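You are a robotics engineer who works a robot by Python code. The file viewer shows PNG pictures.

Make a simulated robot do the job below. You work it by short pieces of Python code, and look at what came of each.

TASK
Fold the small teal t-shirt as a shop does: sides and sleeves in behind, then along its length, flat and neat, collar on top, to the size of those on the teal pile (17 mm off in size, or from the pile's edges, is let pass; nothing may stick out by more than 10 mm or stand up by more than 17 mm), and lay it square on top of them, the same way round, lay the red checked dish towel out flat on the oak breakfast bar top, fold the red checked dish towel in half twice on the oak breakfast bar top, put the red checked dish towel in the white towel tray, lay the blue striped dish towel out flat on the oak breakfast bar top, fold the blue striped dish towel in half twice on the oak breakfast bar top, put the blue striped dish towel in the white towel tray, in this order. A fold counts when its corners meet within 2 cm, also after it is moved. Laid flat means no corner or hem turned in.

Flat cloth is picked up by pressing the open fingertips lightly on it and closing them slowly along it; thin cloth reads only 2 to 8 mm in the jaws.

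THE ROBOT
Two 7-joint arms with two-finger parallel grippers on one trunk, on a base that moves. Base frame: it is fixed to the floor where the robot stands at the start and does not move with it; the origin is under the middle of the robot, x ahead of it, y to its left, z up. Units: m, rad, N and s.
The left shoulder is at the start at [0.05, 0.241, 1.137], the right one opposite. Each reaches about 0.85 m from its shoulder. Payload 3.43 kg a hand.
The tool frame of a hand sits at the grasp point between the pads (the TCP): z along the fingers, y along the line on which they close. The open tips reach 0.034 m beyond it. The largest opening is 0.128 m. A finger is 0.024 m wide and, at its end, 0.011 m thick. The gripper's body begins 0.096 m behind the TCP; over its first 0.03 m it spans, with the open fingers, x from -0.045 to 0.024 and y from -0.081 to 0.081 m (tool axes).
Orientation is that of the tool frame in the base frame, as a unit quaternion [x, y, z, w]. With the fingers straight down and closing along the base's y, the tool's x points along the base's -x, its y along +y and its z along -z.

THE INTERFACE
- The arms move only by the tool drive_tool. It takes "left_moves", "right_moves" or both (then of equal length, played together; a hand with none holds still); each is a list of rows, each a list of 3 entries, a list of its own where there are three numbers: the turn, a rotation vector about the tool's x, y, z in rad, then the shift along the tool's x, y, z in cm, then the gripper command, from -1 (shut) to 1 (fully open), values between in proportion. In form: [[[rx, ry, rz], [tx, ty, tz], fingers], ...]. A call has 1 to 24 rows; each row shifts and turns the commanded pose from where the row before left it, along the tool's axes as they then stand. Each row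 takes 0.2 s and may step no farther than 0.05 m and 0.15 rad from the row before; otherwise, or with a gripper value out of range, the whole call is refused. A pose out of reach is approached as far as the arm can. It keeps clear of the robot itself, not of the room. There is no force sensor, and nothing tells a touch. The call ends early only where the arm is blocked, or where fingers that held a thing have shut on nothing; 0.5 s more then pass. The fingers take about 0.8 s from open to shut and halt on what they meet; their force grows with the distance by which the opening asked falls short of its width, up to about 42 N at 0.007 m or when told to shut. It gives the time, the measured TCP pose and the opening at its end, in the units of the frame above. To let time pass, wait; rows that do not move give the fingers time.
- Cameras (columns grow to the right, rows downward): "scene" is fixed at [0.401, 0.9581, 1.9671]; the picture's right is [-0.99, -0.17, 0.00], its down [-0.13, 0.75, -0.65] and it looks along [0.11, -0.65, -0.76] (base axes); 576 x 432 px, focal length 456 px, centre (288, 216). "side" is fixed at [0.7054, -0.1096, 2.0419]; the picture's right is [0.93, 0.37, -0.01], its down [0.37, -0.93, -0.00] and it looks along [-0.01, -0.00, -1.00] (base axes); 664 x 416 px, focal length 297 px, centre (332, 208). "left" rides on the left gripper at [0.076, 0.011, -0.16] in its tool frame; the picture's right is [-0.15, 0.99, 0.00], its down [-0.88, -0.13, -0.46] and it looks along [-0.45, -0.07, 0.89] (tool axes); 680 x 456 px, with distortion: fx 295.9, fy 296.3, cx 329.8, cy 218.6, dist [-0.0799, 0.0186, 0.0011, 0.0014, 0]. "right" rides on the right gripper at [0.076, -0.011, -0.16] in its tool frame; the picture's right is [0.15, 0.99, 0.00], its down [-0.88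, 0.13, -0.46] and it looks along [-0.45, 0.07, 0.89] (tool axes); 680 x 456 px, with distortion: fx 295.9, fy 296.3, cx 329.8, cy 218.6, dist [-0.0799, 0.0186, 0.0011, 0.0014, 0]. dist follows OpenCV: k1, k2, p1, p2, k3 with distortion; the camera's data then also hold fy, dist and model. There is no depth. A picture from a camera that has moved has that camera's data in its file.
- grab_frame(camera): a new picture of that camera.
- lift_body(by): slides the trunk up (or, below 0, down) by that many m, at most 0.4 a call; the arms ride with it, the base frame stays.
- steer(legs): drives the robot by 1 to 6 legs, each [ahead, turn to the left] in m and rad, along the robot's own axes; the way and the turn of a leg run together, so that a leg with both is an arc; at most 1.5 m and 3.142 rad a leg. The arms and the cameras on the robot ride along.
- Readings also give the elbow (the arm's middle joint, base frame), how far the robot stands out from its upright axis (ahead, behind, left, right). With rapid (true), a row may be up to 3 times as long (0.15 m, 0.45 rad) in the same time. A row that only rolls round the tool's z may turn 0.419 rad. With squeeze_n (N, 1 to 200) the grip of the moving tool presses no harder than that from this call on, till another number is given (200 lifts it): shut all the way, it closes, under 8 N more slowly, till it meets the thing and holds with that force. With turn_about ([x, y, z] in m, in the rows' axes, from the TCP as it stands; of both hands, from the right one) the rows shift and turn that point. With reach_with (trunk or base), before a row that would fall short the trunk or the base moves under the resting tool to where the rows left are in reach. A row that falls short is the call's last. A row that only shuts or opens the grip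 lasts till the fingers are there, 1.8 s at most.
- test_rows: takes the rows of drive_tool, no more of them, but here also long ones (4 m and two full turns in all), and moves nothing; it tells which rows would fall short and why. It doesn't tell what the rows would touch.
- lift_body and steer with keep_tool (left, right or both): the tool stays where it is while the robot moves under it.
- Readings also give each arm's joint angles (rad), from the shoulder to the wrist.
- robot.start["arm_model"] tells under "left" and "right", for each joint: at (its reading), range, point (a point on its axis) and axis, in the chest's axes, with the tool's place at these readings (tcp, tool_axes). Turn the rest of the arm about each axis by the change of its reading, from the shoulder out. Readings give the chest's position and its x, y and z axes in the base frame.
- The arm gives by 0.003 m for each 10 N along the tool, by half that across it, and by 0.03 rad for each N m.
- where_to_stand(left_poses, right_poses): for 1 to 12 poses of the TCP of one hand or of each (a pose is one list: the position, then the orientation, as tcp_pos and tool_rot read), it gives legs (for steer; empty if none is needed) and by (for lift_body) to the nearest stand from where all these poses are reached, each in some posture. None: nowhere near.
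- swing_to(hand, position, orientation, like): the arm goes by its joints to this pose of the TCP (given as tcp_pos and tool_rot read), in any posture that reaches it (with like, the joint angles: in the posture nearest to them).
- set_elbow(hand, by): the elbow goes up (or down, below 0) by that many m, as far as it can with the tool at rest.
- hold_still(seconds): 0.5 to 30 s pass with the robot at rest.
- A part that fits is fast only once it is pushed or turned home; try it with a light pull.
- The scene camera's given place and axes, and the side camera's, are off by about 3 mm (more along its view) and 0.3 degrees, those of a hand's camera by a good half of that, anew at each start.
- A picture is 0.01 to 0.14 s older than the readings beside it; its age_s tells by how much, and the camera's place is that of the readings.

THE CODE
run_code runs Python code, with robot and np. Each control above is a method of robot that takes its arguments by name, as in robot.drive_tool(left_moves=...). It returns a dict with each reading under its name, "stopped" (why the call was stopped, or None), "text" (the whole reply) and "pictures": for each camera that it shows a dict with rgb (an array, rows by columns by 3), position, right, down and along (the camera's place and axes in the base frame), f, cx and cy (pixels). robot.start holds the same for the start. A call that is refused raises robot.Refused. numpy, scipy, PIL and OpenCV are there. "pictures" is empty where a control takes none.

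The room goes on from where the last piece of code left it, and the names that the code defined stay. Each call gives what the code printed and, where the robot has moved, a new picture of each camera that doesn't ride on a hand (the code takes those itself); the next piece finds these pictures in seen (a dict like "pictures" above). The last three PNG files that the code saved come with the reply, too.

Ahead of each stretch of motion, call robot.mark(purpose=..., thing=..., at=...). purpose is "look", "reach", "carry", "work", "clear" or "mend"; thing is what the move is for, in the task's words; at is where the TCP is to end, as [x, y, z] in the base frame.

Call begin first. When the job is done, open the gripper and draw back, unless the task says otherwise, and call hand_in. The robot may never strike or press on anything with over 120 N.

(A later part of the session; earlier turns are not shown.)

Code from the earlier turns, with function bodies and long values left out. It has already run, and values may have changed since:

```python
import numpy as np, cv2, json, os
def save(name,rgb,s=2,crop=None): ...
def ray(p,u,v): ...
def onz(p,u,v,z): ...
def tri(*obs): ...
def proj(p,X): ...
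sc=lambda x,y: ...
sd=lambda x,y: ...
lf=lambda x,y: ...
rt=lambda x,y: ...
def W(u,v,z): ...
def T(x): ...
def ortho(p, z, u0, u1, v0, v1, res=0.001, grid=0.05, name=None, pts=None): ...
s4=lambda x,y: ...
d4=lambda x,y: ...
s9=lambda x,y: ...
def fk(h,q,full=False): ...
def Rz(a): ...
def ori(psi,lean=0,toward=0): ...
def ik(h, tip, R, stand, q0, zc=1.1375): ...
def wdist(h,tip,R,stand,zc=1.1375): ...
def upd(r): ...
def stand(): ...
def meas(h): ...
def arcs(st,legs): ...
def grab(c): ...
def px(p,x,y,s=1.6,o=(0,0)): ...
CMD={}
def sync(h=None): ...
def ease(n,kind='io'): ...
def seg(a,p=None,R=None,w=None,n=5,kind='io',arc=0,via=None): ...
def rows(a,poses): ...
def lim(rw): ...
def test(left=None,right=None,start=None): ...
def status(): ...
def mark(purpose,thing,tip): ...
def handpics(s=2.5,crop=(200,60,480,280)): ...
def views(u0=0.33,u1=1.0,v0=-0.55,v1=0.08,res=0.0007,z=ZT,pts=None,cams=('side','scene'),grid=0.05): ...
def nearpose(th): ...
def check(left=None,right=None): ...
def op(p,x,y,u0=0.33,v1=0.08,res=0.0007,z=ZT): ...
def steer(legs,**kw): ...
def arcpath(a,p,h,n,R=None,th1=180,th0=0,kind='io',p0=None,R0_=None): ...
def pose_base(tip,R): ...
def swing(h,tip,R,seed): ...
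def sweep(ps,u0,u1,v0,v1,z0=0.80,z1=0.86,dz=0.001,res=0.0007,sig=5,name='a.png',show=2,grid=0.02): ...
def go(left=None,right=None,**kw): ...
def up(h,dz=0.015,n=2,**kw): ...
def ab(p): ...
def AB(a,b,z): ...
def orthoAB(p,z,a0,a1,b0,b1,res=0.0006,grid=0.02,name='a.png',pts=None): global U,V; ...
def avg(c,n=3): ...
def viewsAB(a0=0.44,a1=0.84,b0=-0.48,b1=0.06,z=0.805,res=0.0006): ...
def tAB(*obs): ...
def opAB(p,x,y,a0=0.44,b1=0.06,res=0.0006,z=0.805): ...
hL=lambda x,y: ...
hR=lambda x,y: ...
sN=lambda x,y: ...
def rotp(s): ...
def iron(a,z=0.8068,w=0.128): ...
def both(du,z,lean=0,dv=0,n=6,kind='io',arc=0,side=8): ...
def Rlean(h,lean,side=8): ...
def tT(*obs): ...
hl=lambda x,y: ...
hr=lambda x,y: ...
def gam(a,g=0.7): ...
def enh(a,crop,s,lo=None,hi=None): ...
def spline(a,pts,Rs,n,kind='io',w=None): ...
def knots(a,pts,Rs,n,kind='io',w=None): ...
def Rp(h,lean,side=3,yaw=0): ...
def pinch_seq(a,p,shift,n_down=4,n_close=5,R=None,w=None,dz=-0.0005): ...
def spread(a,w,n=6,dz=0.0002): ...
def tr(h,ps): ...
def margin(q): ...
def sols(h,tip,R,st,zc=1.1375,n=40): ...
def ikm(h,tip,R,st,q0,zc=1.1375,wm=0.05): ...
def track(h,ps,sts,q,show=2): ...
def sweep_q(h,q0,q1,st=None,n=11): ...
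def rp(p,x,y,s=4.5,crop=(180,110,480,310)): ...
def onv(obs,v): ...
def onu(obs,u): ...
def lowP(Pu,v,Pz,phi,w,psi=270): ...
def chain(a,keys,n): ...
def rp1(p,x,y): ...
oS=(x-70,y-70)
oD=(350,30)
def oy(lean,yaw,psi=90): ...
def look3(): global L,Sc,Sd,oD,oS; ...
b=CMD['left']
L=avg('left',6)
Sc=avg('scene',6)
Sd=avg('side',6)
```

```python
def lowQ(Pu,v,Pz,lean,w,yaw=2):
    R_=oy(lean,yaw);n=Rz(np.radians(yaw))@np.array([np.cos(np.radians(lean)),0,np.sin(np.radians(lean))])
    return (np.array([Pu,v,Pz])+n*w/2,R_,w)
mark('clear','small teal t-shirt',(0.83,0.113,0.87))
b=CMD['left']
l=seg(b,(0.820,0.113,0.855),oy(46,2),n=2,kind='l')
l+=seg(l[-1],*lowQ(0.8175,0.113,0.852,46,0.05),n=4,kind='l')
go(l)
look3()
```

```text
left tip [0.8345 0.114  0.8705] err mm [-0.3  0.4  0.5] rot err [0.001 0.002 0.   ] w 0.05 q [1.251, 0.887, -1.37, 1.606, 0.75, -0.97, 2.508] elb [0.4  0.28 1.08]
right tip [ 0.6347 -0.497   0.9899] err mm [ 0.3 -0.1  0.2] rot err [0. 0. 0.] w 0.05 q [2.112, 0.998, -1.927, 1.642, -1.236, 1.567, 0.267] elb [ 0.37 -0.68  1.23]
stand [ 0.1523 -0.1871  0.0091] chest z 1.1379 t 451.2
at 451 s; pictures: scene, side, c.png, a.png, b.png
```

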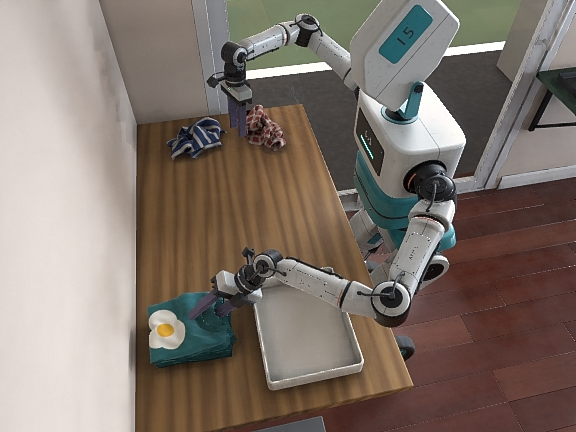

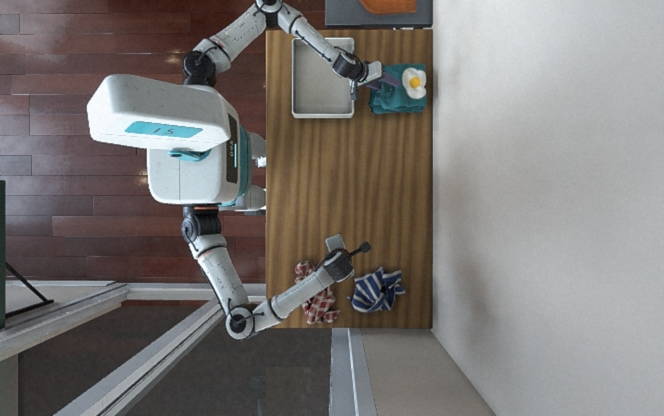

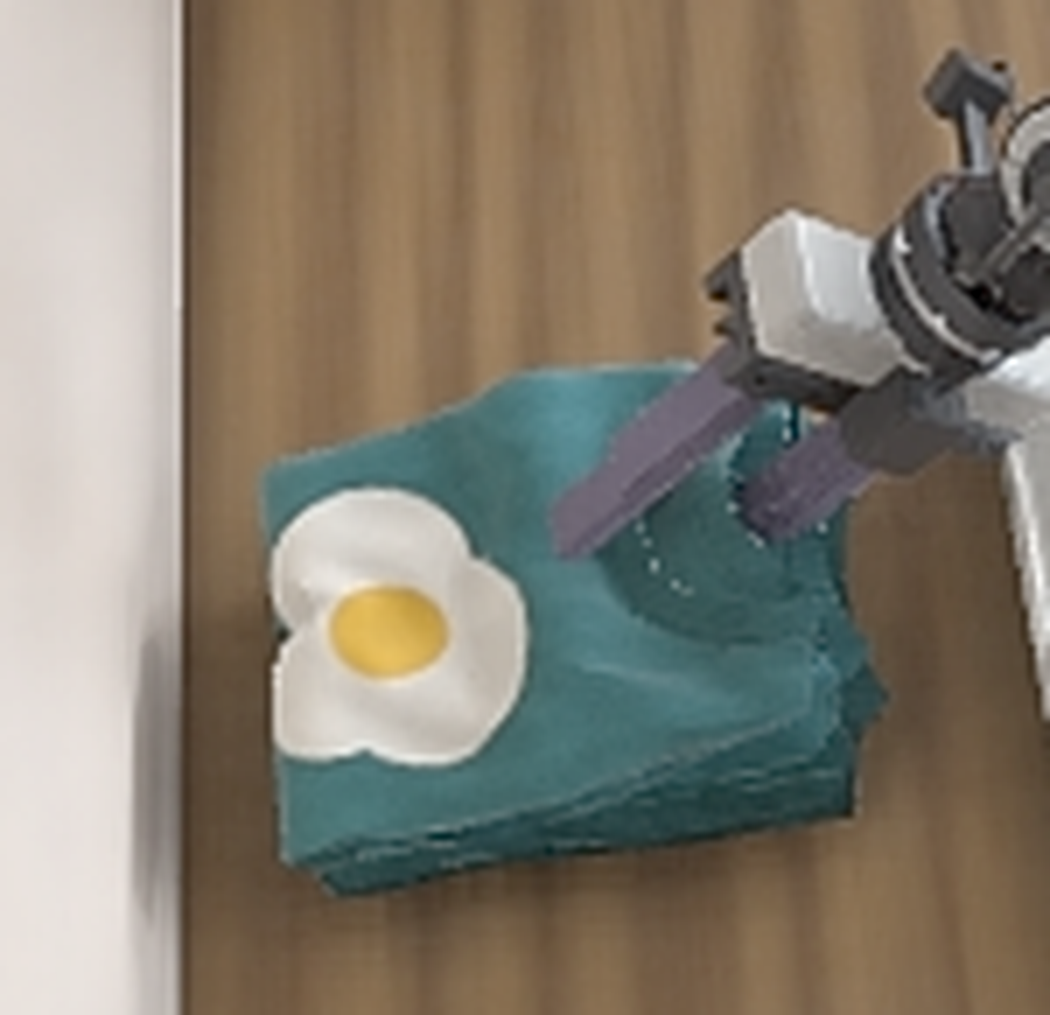

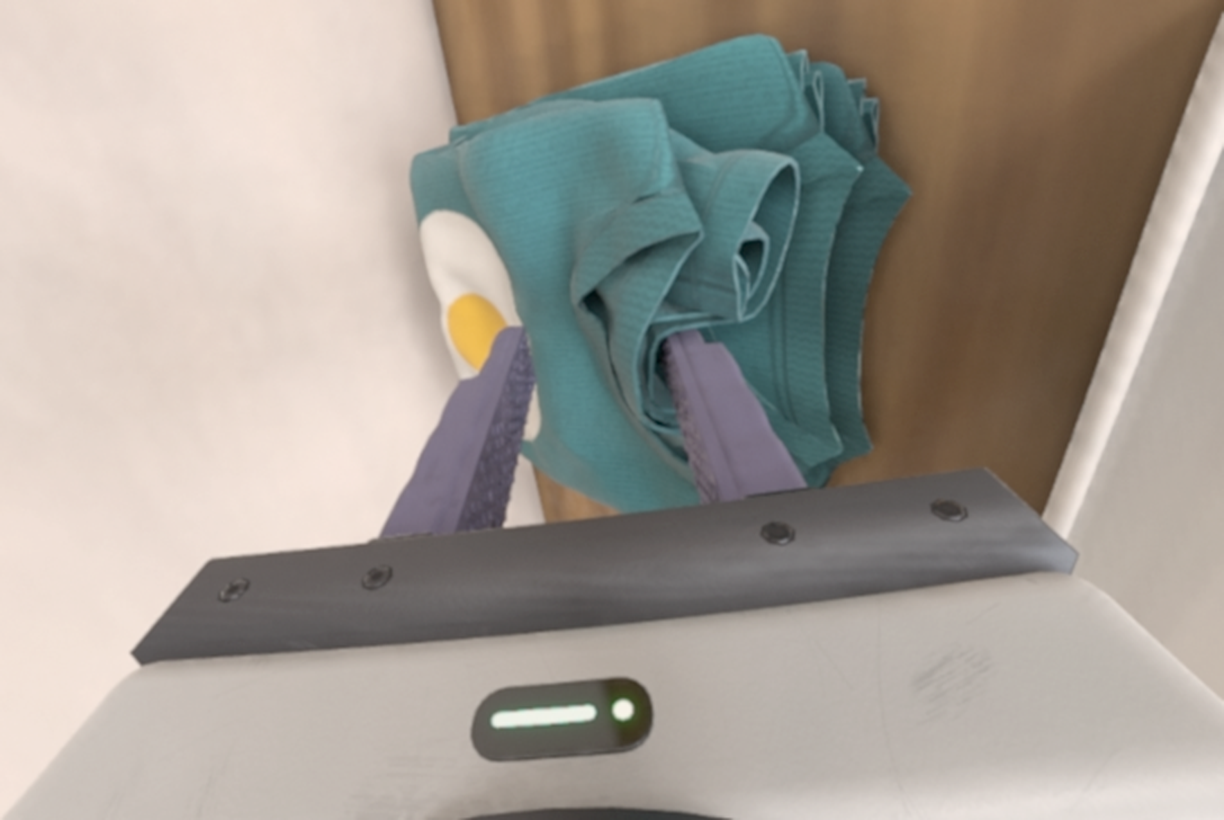

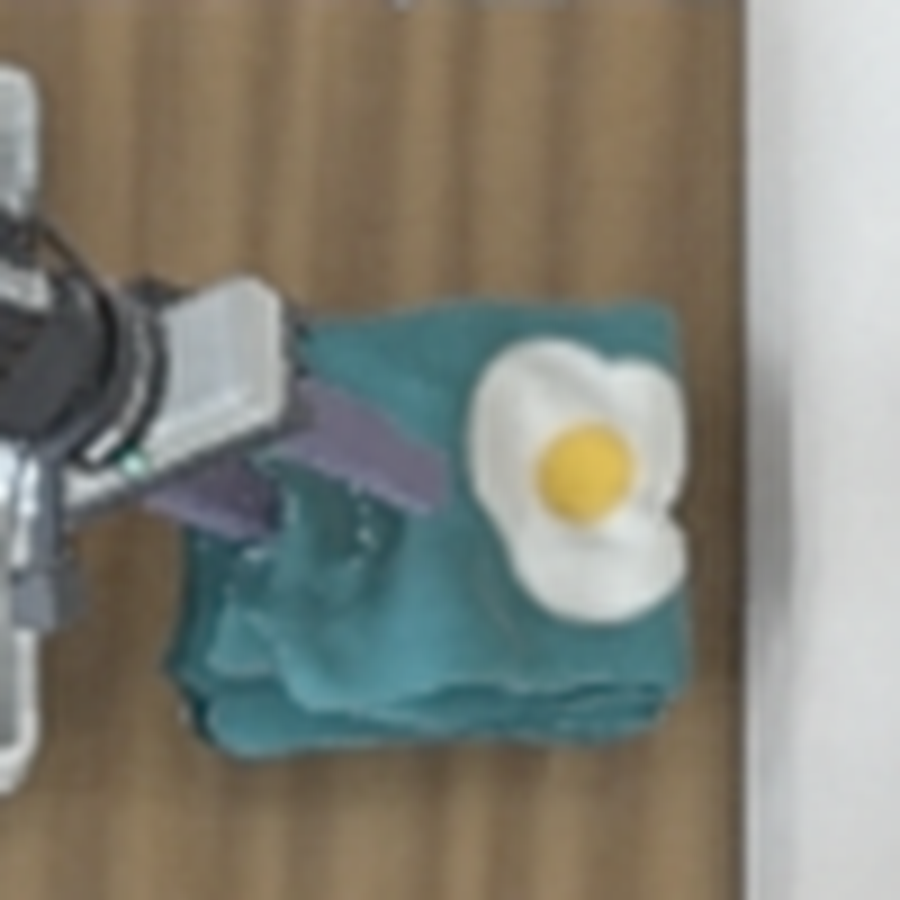

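```python
mark('clear','small teal t-shirt',(0.775,0.10,0.925))
b=CMD['left']
l=spline(b,[lowQ(0.795,0.113,0.856,44,0.05)[0],lowQ(0.765,0.113,0.872,40,0.045)[0]],[oy(44,2),oy(40,2)],5,kind='i',w=[0.05,0.045])
l+=spline(l[-1],[(0.772,0.108,0.912),(0.775,0.10,0.93)],[ori(55,24,0),ori(0,8,0)],8,kind='o',w=[0.04,0.035])
go(l)
look3()
```

```text
left tip [0.7742 0.1008 0.9314] err mm [-0.8  0.8  1.4] rot err [-0.004  0.002 -0.002] w 0.035 q [1.613, 0.604, -1.431, 1.079, 1.466, -1.606, 0.457] elb [0.46 0.22 1.15]
right tip [ 0.6346 -0.4971  0.9899] err mm [ 0.2 -0.2  0.2] rot err [0. 0. 0.] w 0.05 q [2.114, 0.997, -1.93, 1.642, -1.234, 1.566, 0.267] elb [ 0.37 -0.68  1.23]
stand [ 0.1523 -0.1872  0.0091] chest z 1.1381 t 455.8
at 456 s; pictures: scene, side, c.png, a.png, b.png
```

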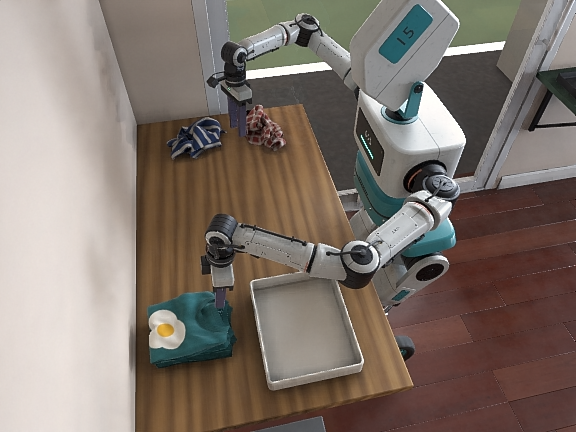

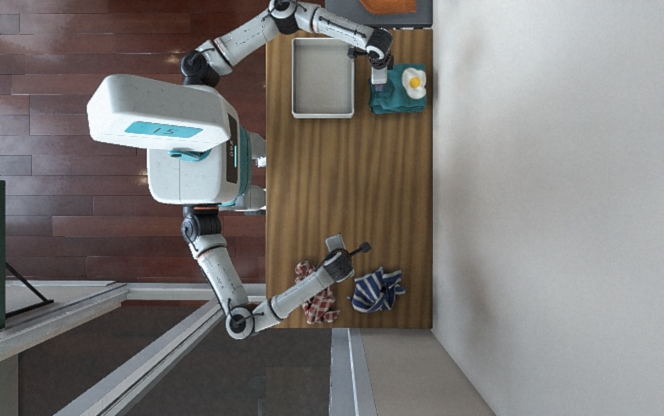

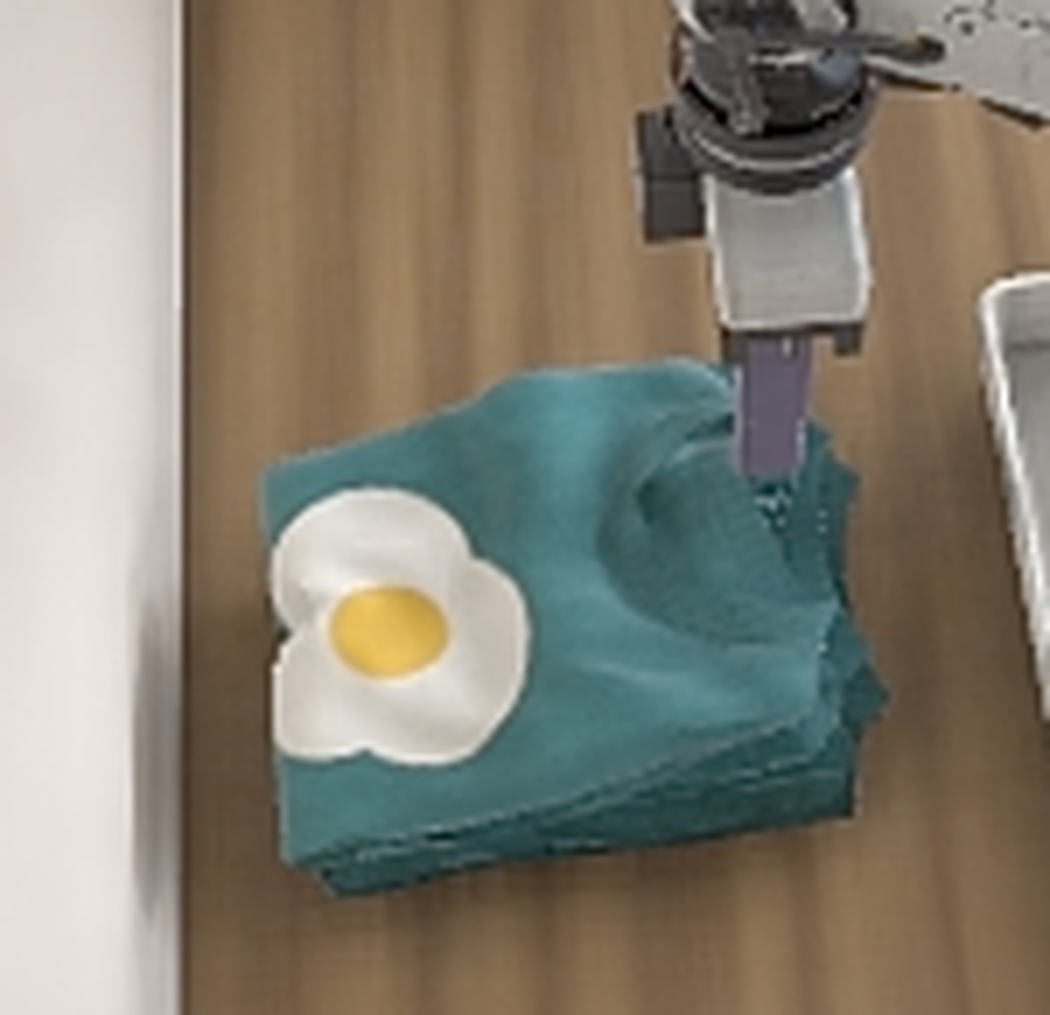

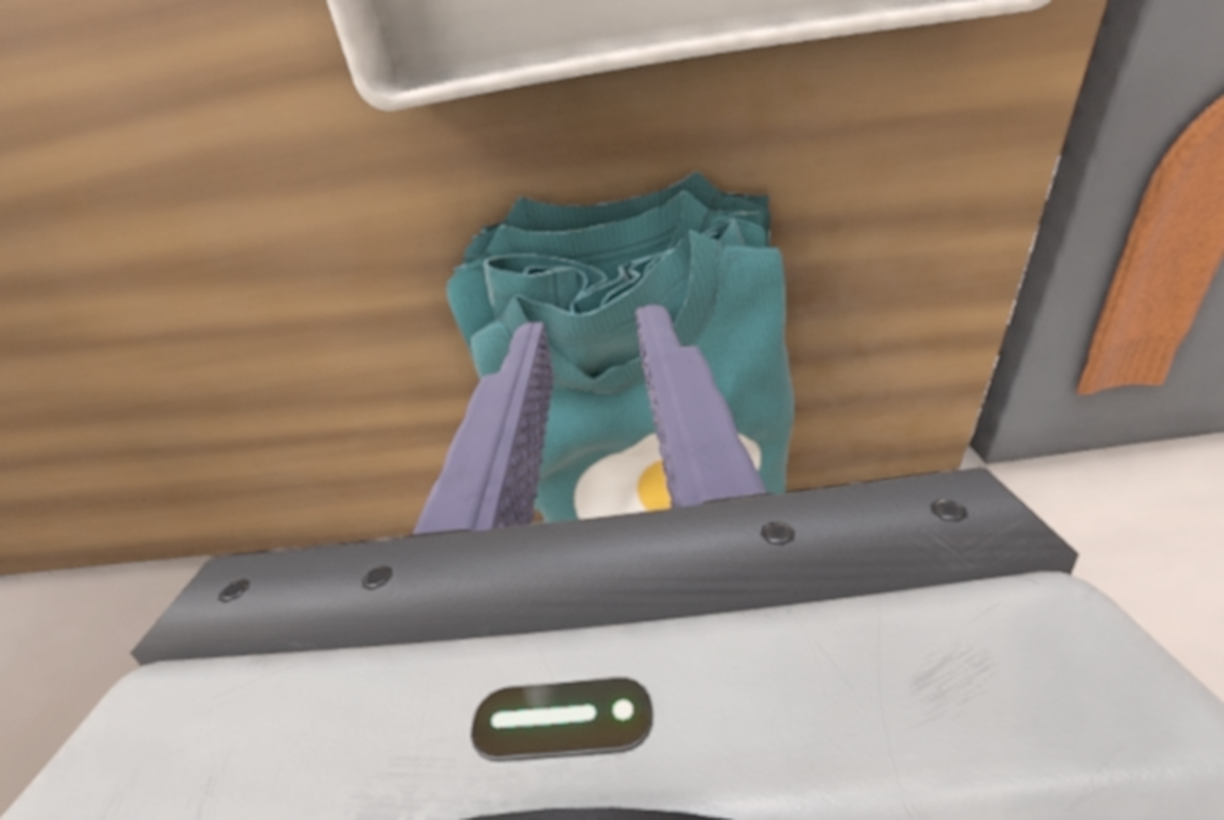

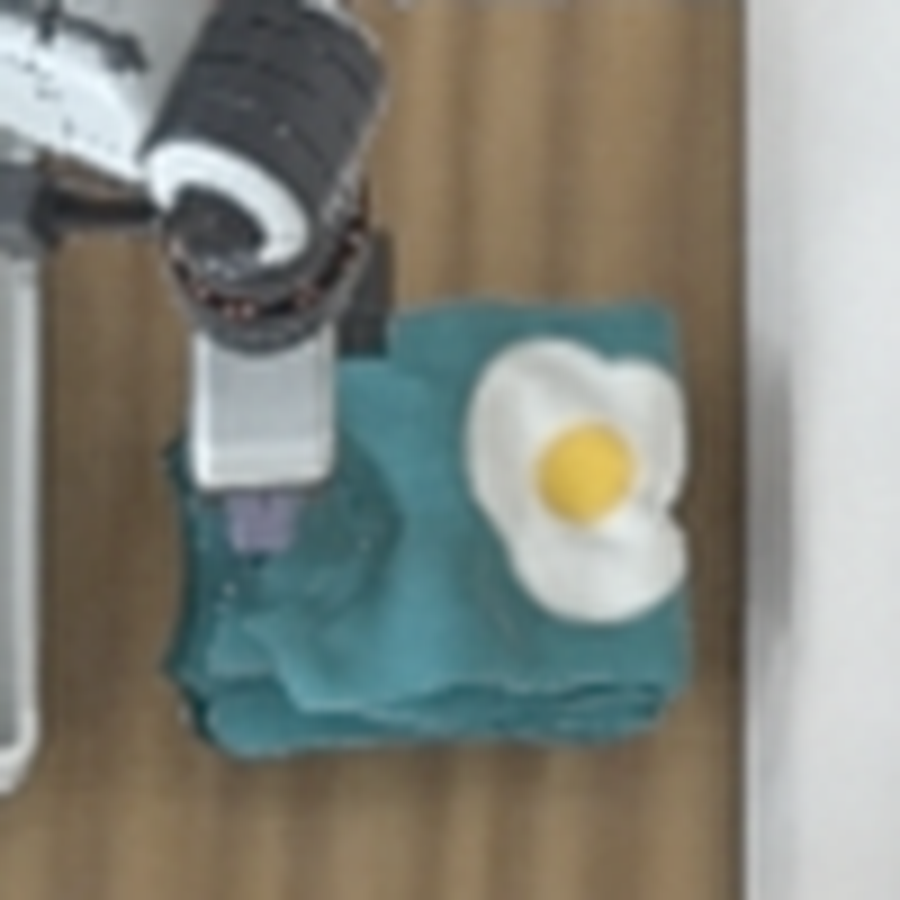

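```python
look3()
print(status())
```

```text
left tip [0.7742 0.1008 0.9314] err mm [-0.8  0.8  1.4] rot err [-0.004  0.002 -0.002] w 0.035 q [1.613, 0.604, -1.431, 1.079, 1.466, -1.606, 0.457] elb [0.46 0.22 1.15]
right tip [ 0.6346 -0.4971  0.9899] err mm [ 0.2 -0.2  0.2] rot err [0. 0. 0.] w 0.05 q [2.114, 0.997, -1.93, 1.642, -1.234, 1.566, 0.267] elb [ 0.37 -0.68  1.23]
stand [ 0.1523 -0.1872  0.0091] chest z 1.1381 t 455.8
None
at 456 s; pictures: c.png, a.png, b.png
```

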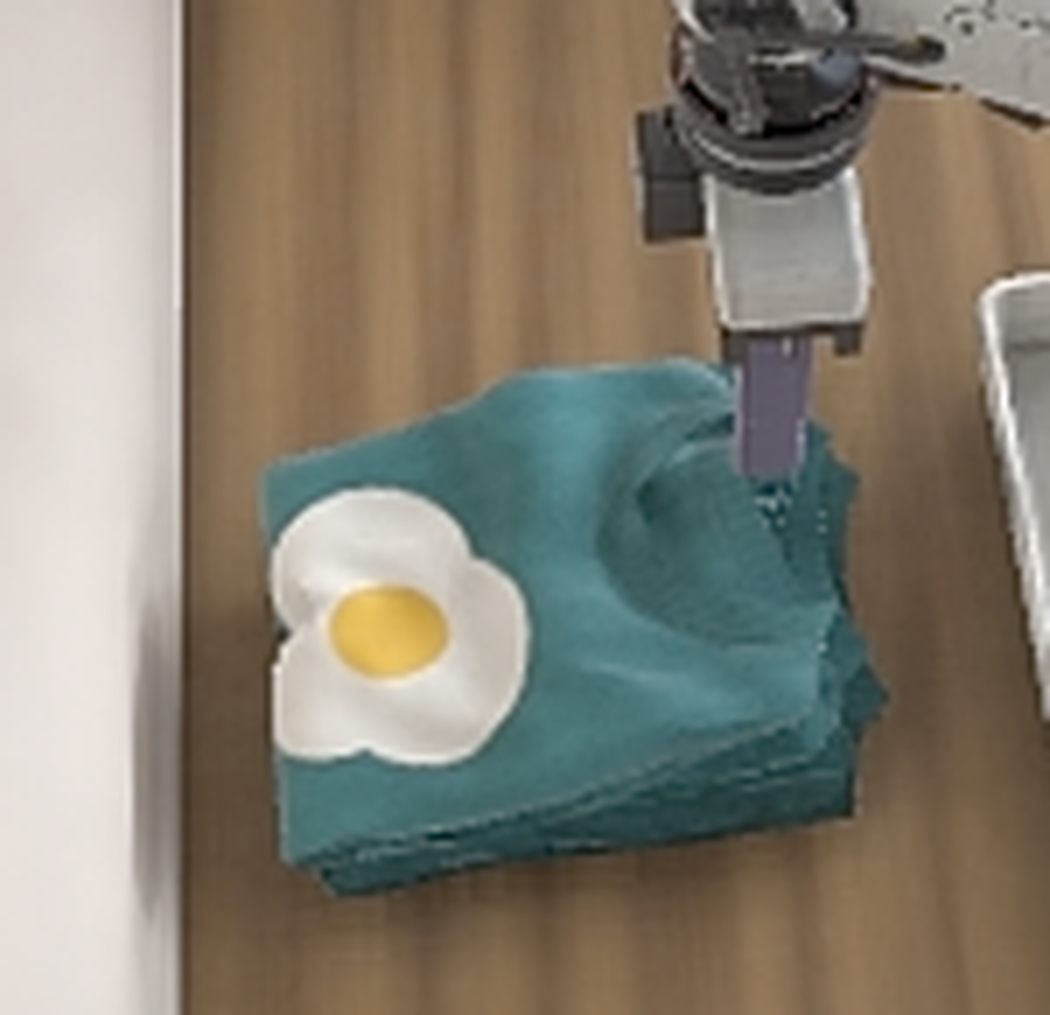

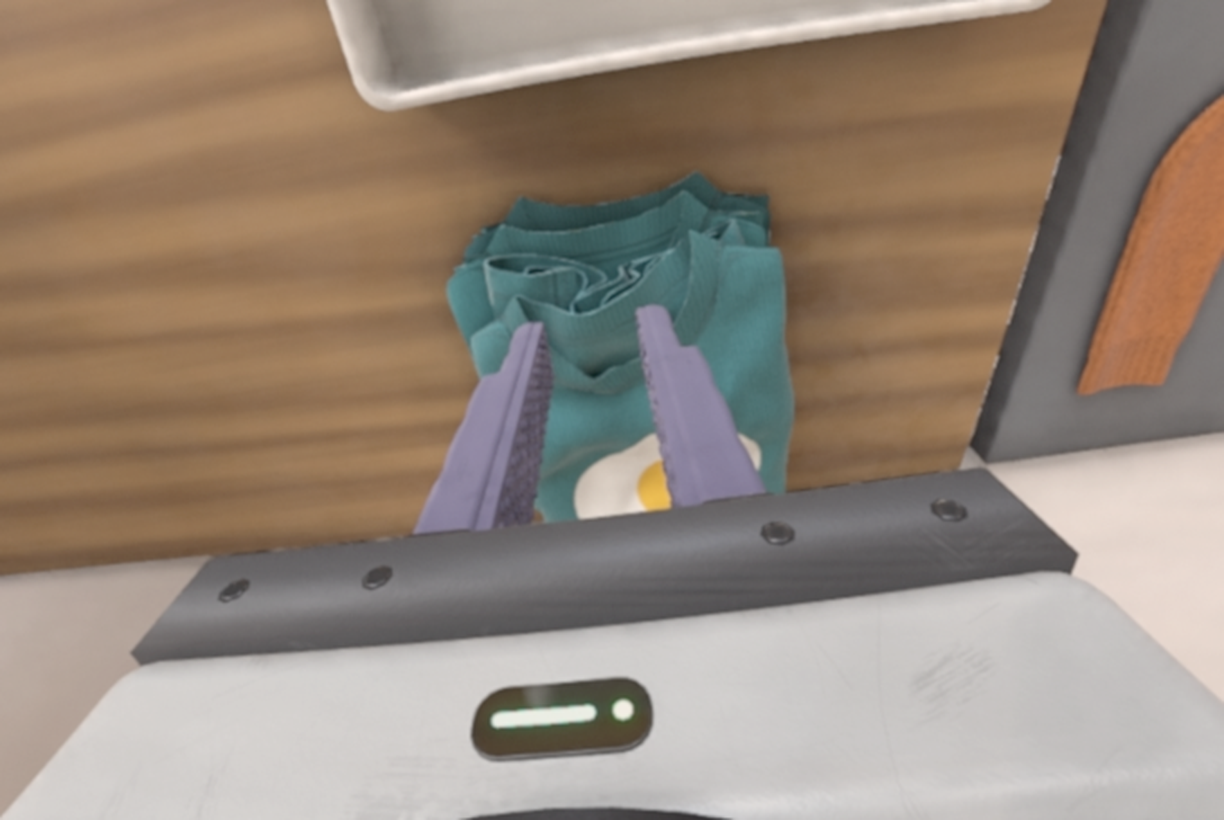

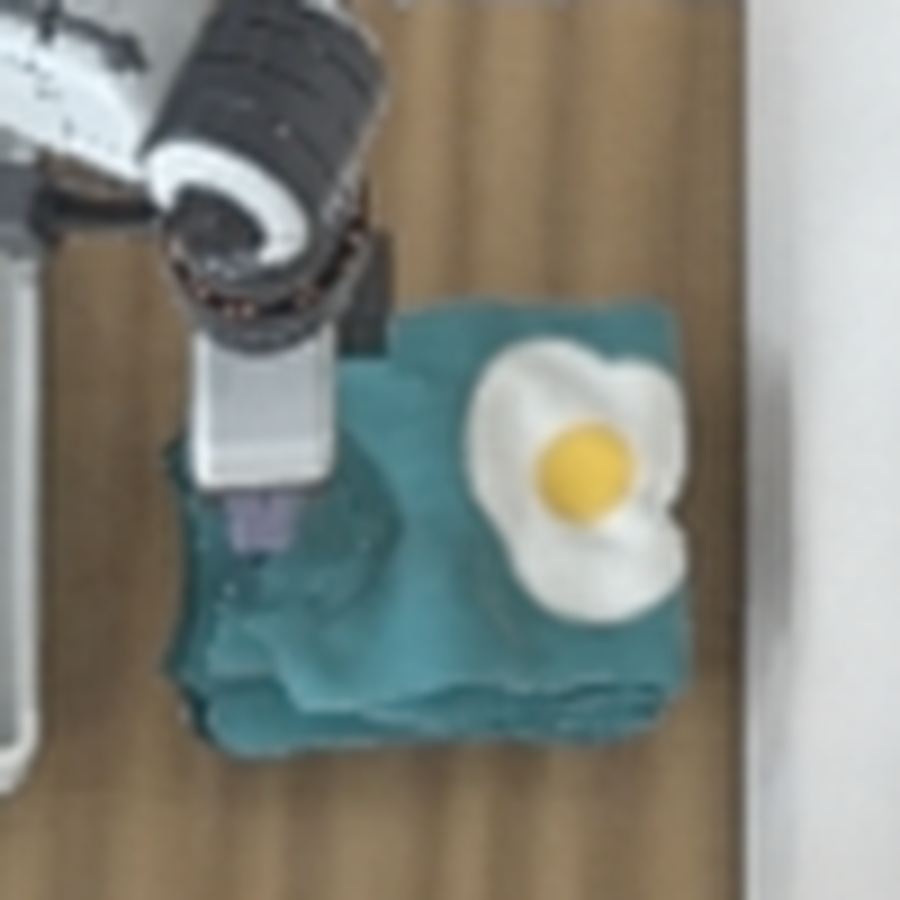

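```python
L=avg('left',8)
save('a.png',gam(L['rgb']),6,(240,85,450,235))
ortho(dict(Sd,rgb=gam(Sd['rgb'])),0.86,0.70,1.02,-0.03,0.26,0.0003,0.02,name='b.png')
ortho(dict(L,rgb=gam(L['rgb'])),0.852,0.70,0.92,-0.03,0.26,0.0003,0.02,name='c.png')
print(T(np.array(L['position'])))
```

```text
[0.6722 0.1128 1.1133]
at 456 s; pictures: a.png, b.png, c.png
```

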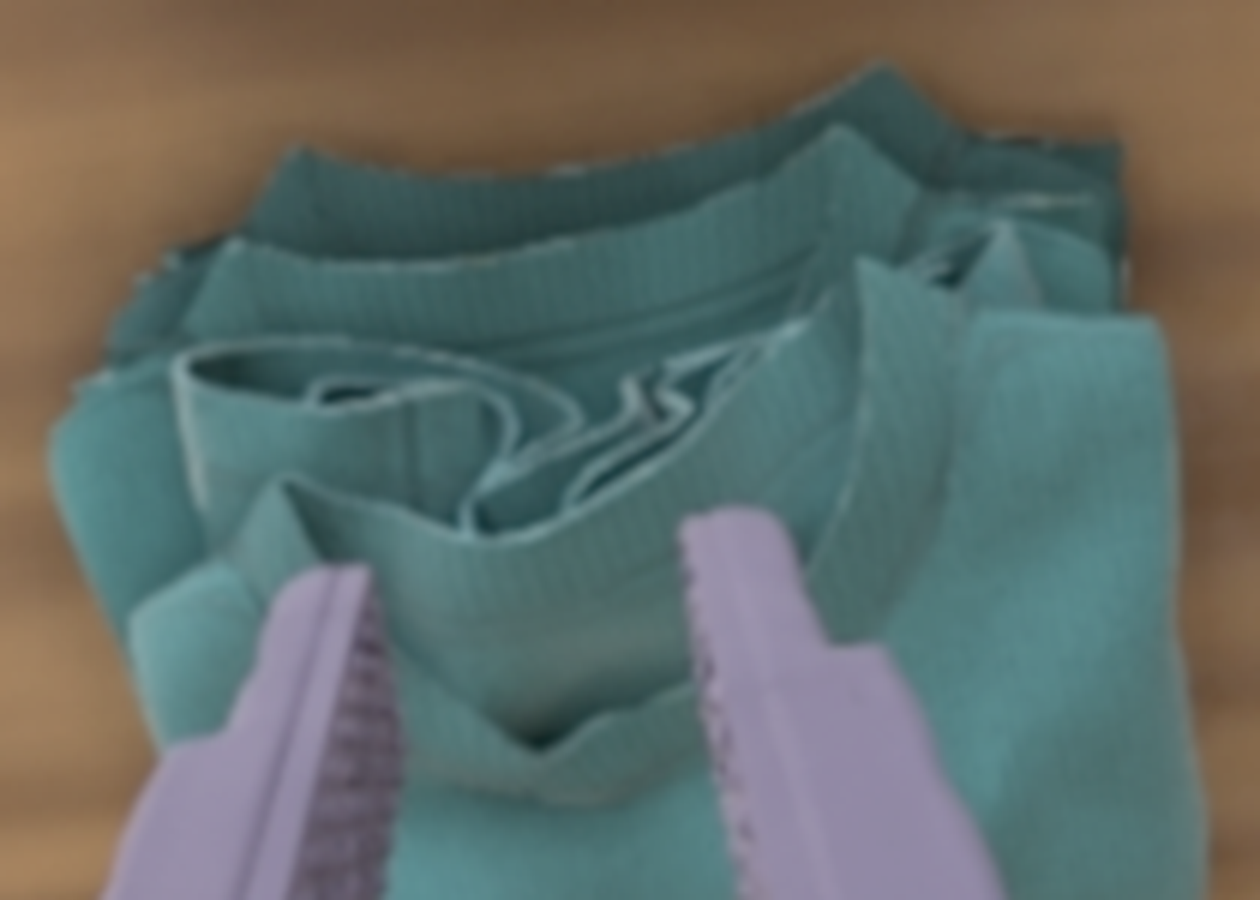

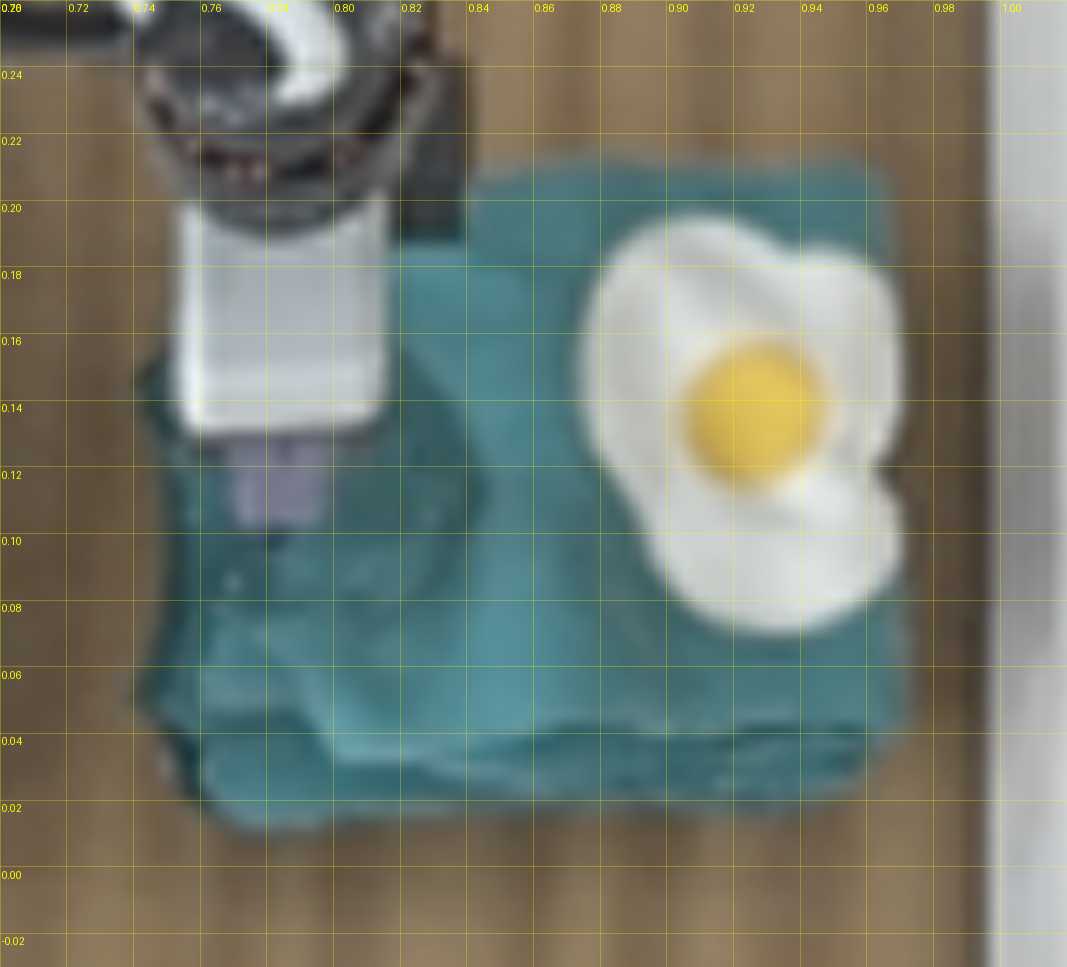

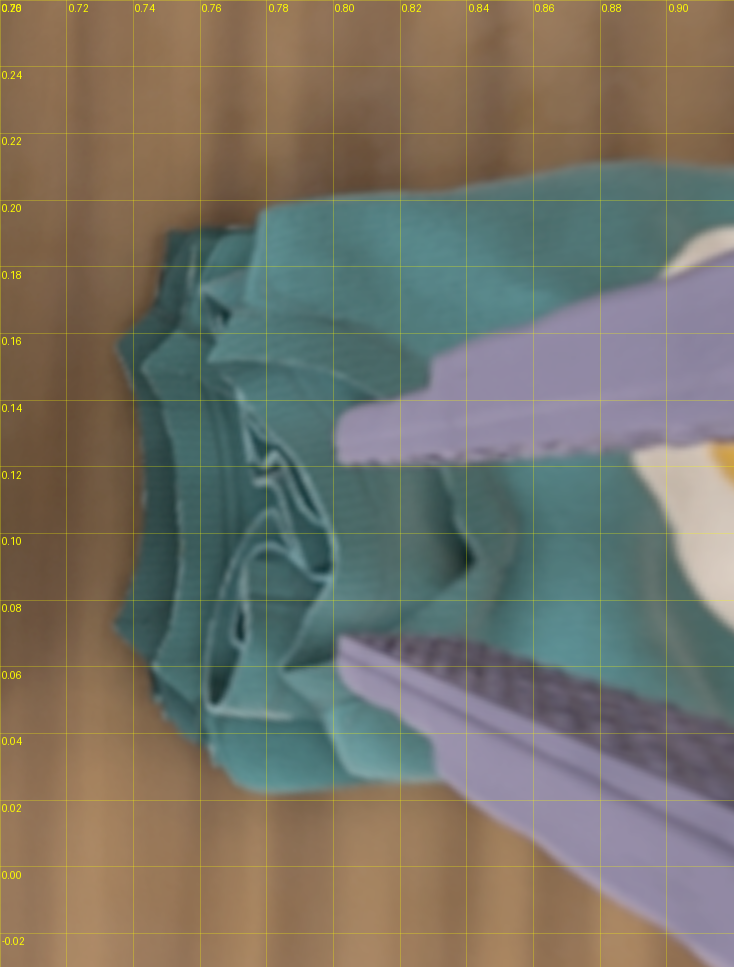

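```python
a=CMD['left']
R1=ori(0,3,0)
mark('reach','hem corner of the teal t-shirt',(0.767,0.055,0.85))
s=spline(a,[(0.765,0.065,0.895),(0.766,0.055,0.852)],[R1,R1],8,w=0.028) if False else None
```

```text
at 456 s; pictures: none, as the robot has not moved
```

```python
a=CMD['left']
s=spline(a,[(0.765,0.064,0.895),(0.766,0.055,0.853)],[R1,R1],7,w=[0.03,0.029])
go(s)
L1=L
L=avg('left',6);Sc=avg('scene');Sd=avg('side')
save('a.png',gam(L['rgb']),6,(240,85,450,235))
save('c.png',gam(Sc['rgb']),7,(110,240,260,385))
save('b.png',gam(Sd['rgb']),9,(350,30,450,130))
```

```text
left tip [0.7661 0.0551 0.8541] err mm [0.1 0.1 1.1] rot err [-0.003 -0.004 -0.   ] w 0.0291 q [1.506, 0.49, -1.491, 1.014, 1.47, -1.534, 0.511] elb [0.48 0.19 1.12]
right tip [ 0.6346 -0.497   0.99  ] err mm [ 0.2 -0.1  0.3] rot err [ 0.002 -0.002 -0.   ] w 0.05 q [2.114, 0.997, -1.929, 1.641, -1.234, 1.566, 0.267] elb [ 0.37 -0.68  1.23]
stand [ 0.1523 -0.1871  0.0091] chest z 1.1379 t 457.7
at 458 s; pictures: scene, side, a.png, c.png, b.png
```

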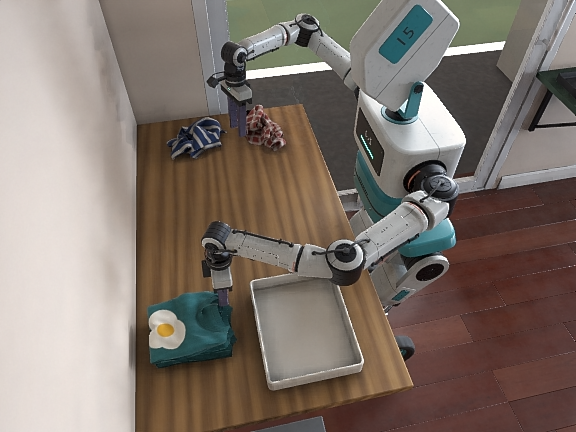

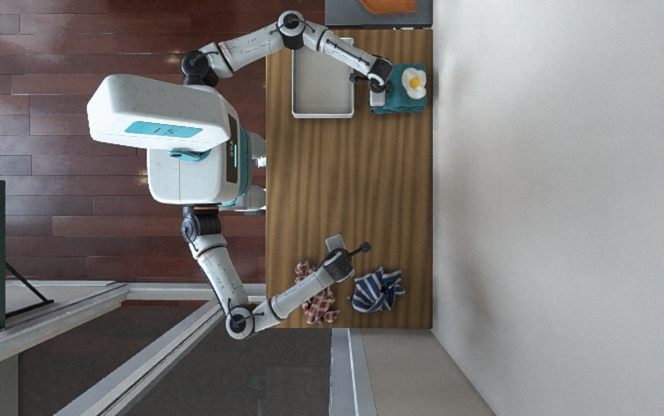

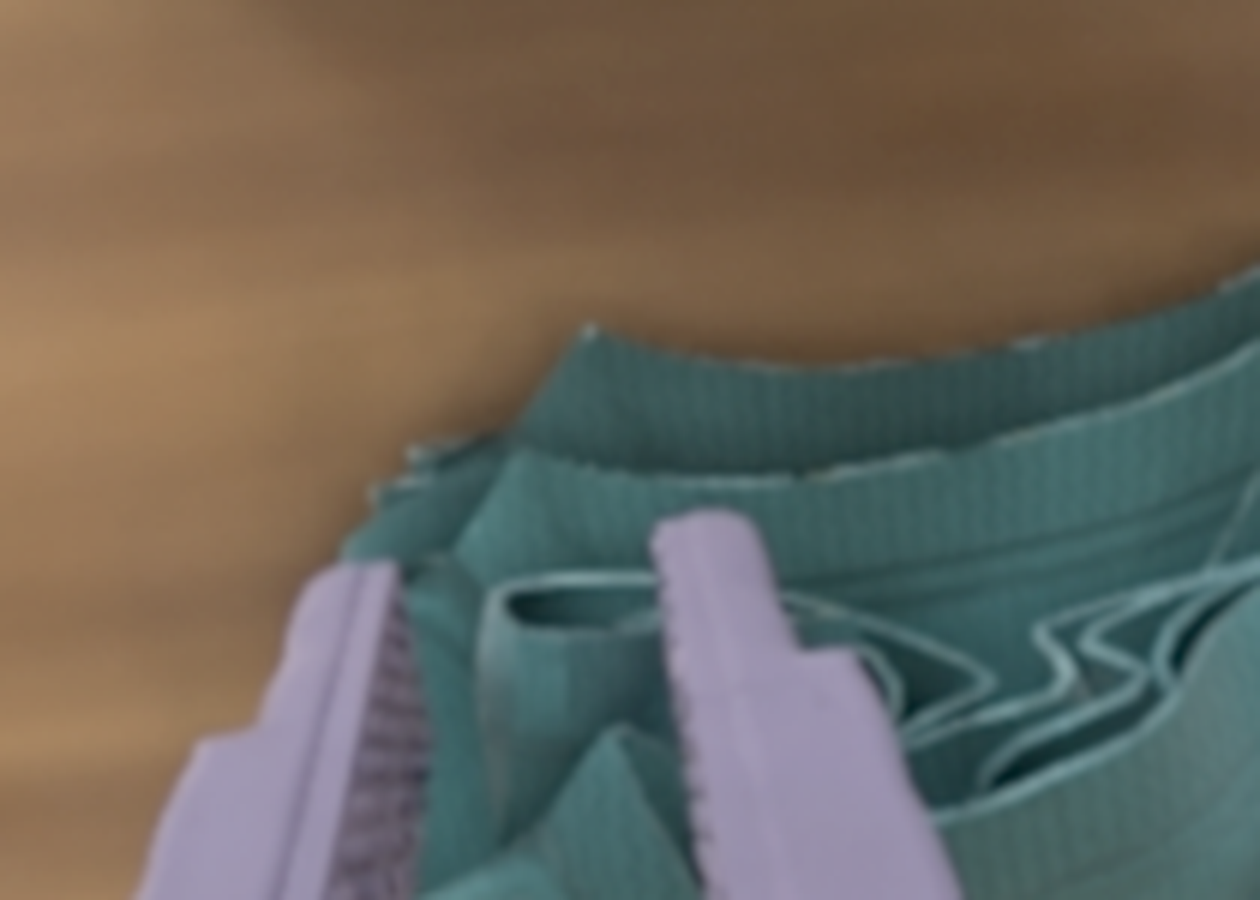

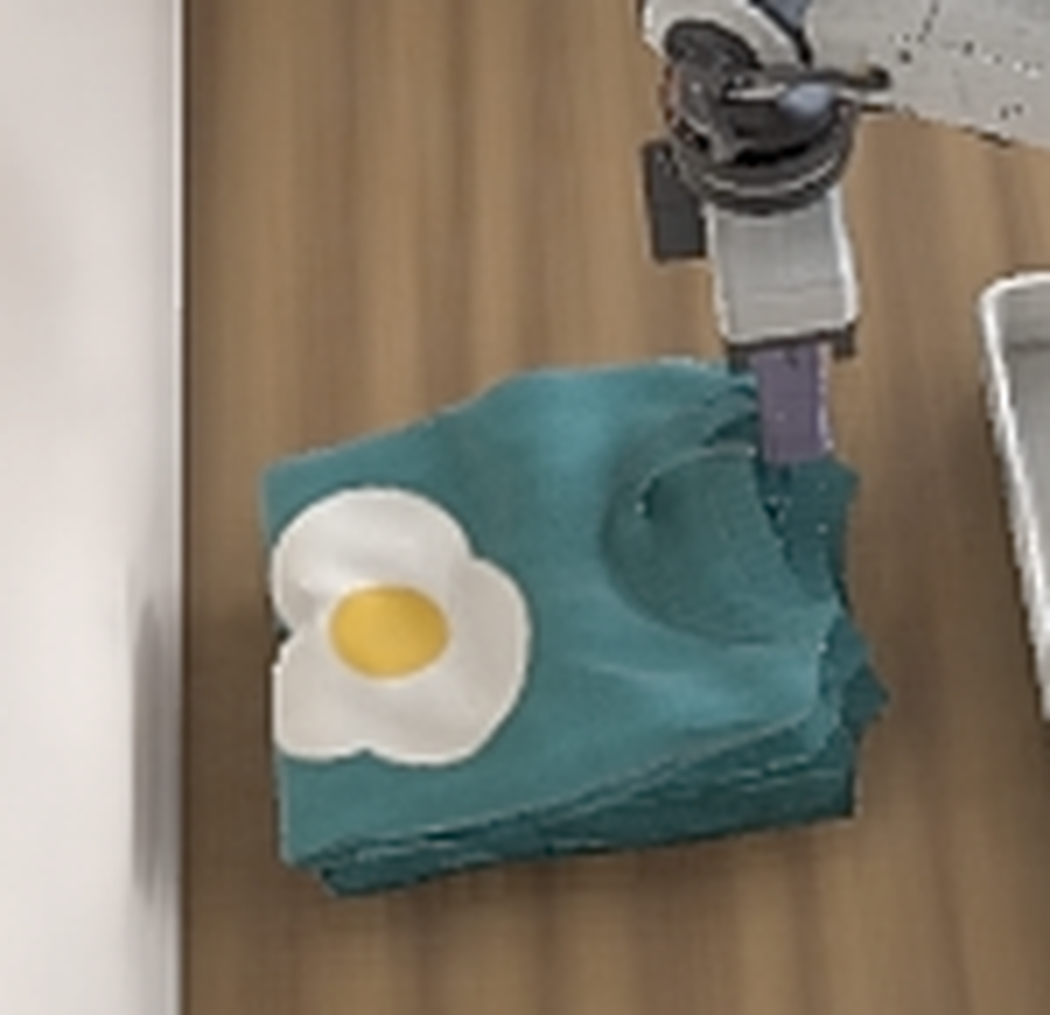

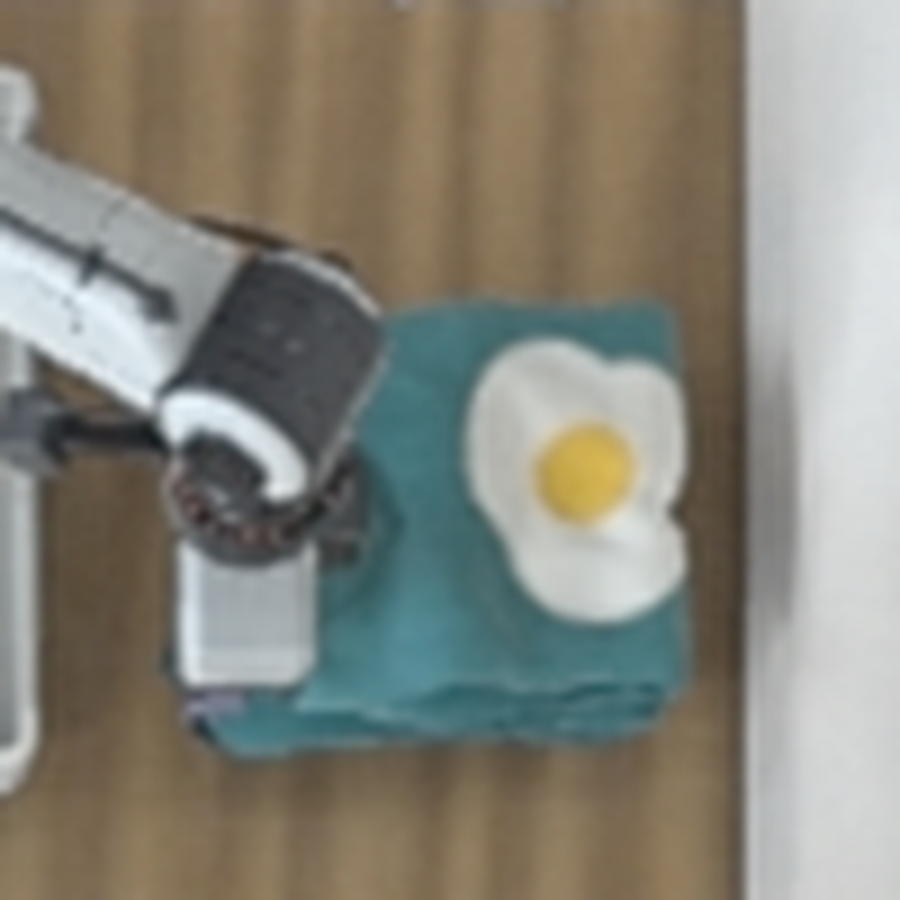

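```python
o=(240,85)
def t2(p1,p2,A=None,B=None): return tT(px(A or L1,*p1,6,o),px(B or L,*p2,6,o))
print('lower collar tip',t2((300,148),(590,327)))
print('upper collar tip',t2((237,240),(520,447)))
print('upper collar base',t2((183,328),(455,550)))
print('hem corner',t2((178,362),(497,595)))
print('top collar tip',t2((285,476),(622,725)))
print('pleat tip',t2((582,420),(993,685)))
print('pleat2',t2((628,382),(1040,632)))
print('top collar base',t2((225,558),(525,850)))
```

```text
lower collar tip (array([0.746 , 0.065 , 0.7998]), [0.0004, 0.0004])
upper collar tip (array([0.7555, 0.0539, 0.8173]), [0.0, 0.0])
upper collar base (array([0.7654, 0.0437, 0.8267]), [0.0005, 0.0005])
hem corner (array([0.7576, 0.0509, 0.8632]), [0.0013, 0.0013])
top collar tip (array([0.7789, 0.062 , 0.859 ]), [0.0022, 0.0022])
pleat tip (array([0.781 , 0.1076, 0.8533]), [0.0002, 0.0002])
pleat2 (array([0.7795, 0.1156, 0.8442]), [0.0003, 0.0003])
top collar base (array([0.7929, 0.0487, 0.8587]), [0.0007, 0.0007])
at 458 s; pictures: none, as the robot has not moved
```

```python
a=CMD['left']
mark('work','hem corner of the teal t-shirt',(0.768,0.03,0.85))
s=pinch_seq(a,(0.769,0.057,0.843),(0,-0.002),n_down=2,n_close=4,w=0.027)
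go(s)
L=avg('left',4)
save('a.png',gam(L['rgb']),6,(240,85,450,235))
```

```text
left tip [0.7689 0.0554 0.8459] err mm [-0.1  0.4  3. ] rot err [ 0.001 -0.005  0.004] w 0.0027 q [1.492, 0.478, -1.489, 0.991, 1.459, -1.52, 0.506] elb [0.48 0.18 1.12]
right tip [ 0.6343 -0.4969  0.9901] err mm [-0.1 -0.1  0.4] rot err [ 0.002 -0.002 -0.   ] w 0.05 q [2.114, 0.997, -1.929, 1.642, -1.234, 1.566, 0.267] elb [ 0.37 -0.68  1.23]
stand [ 0.1523 -0.1871  0.0091] chest z 1.1379 t 461.3
at 461 s; pictures: scene, side, a.png
```

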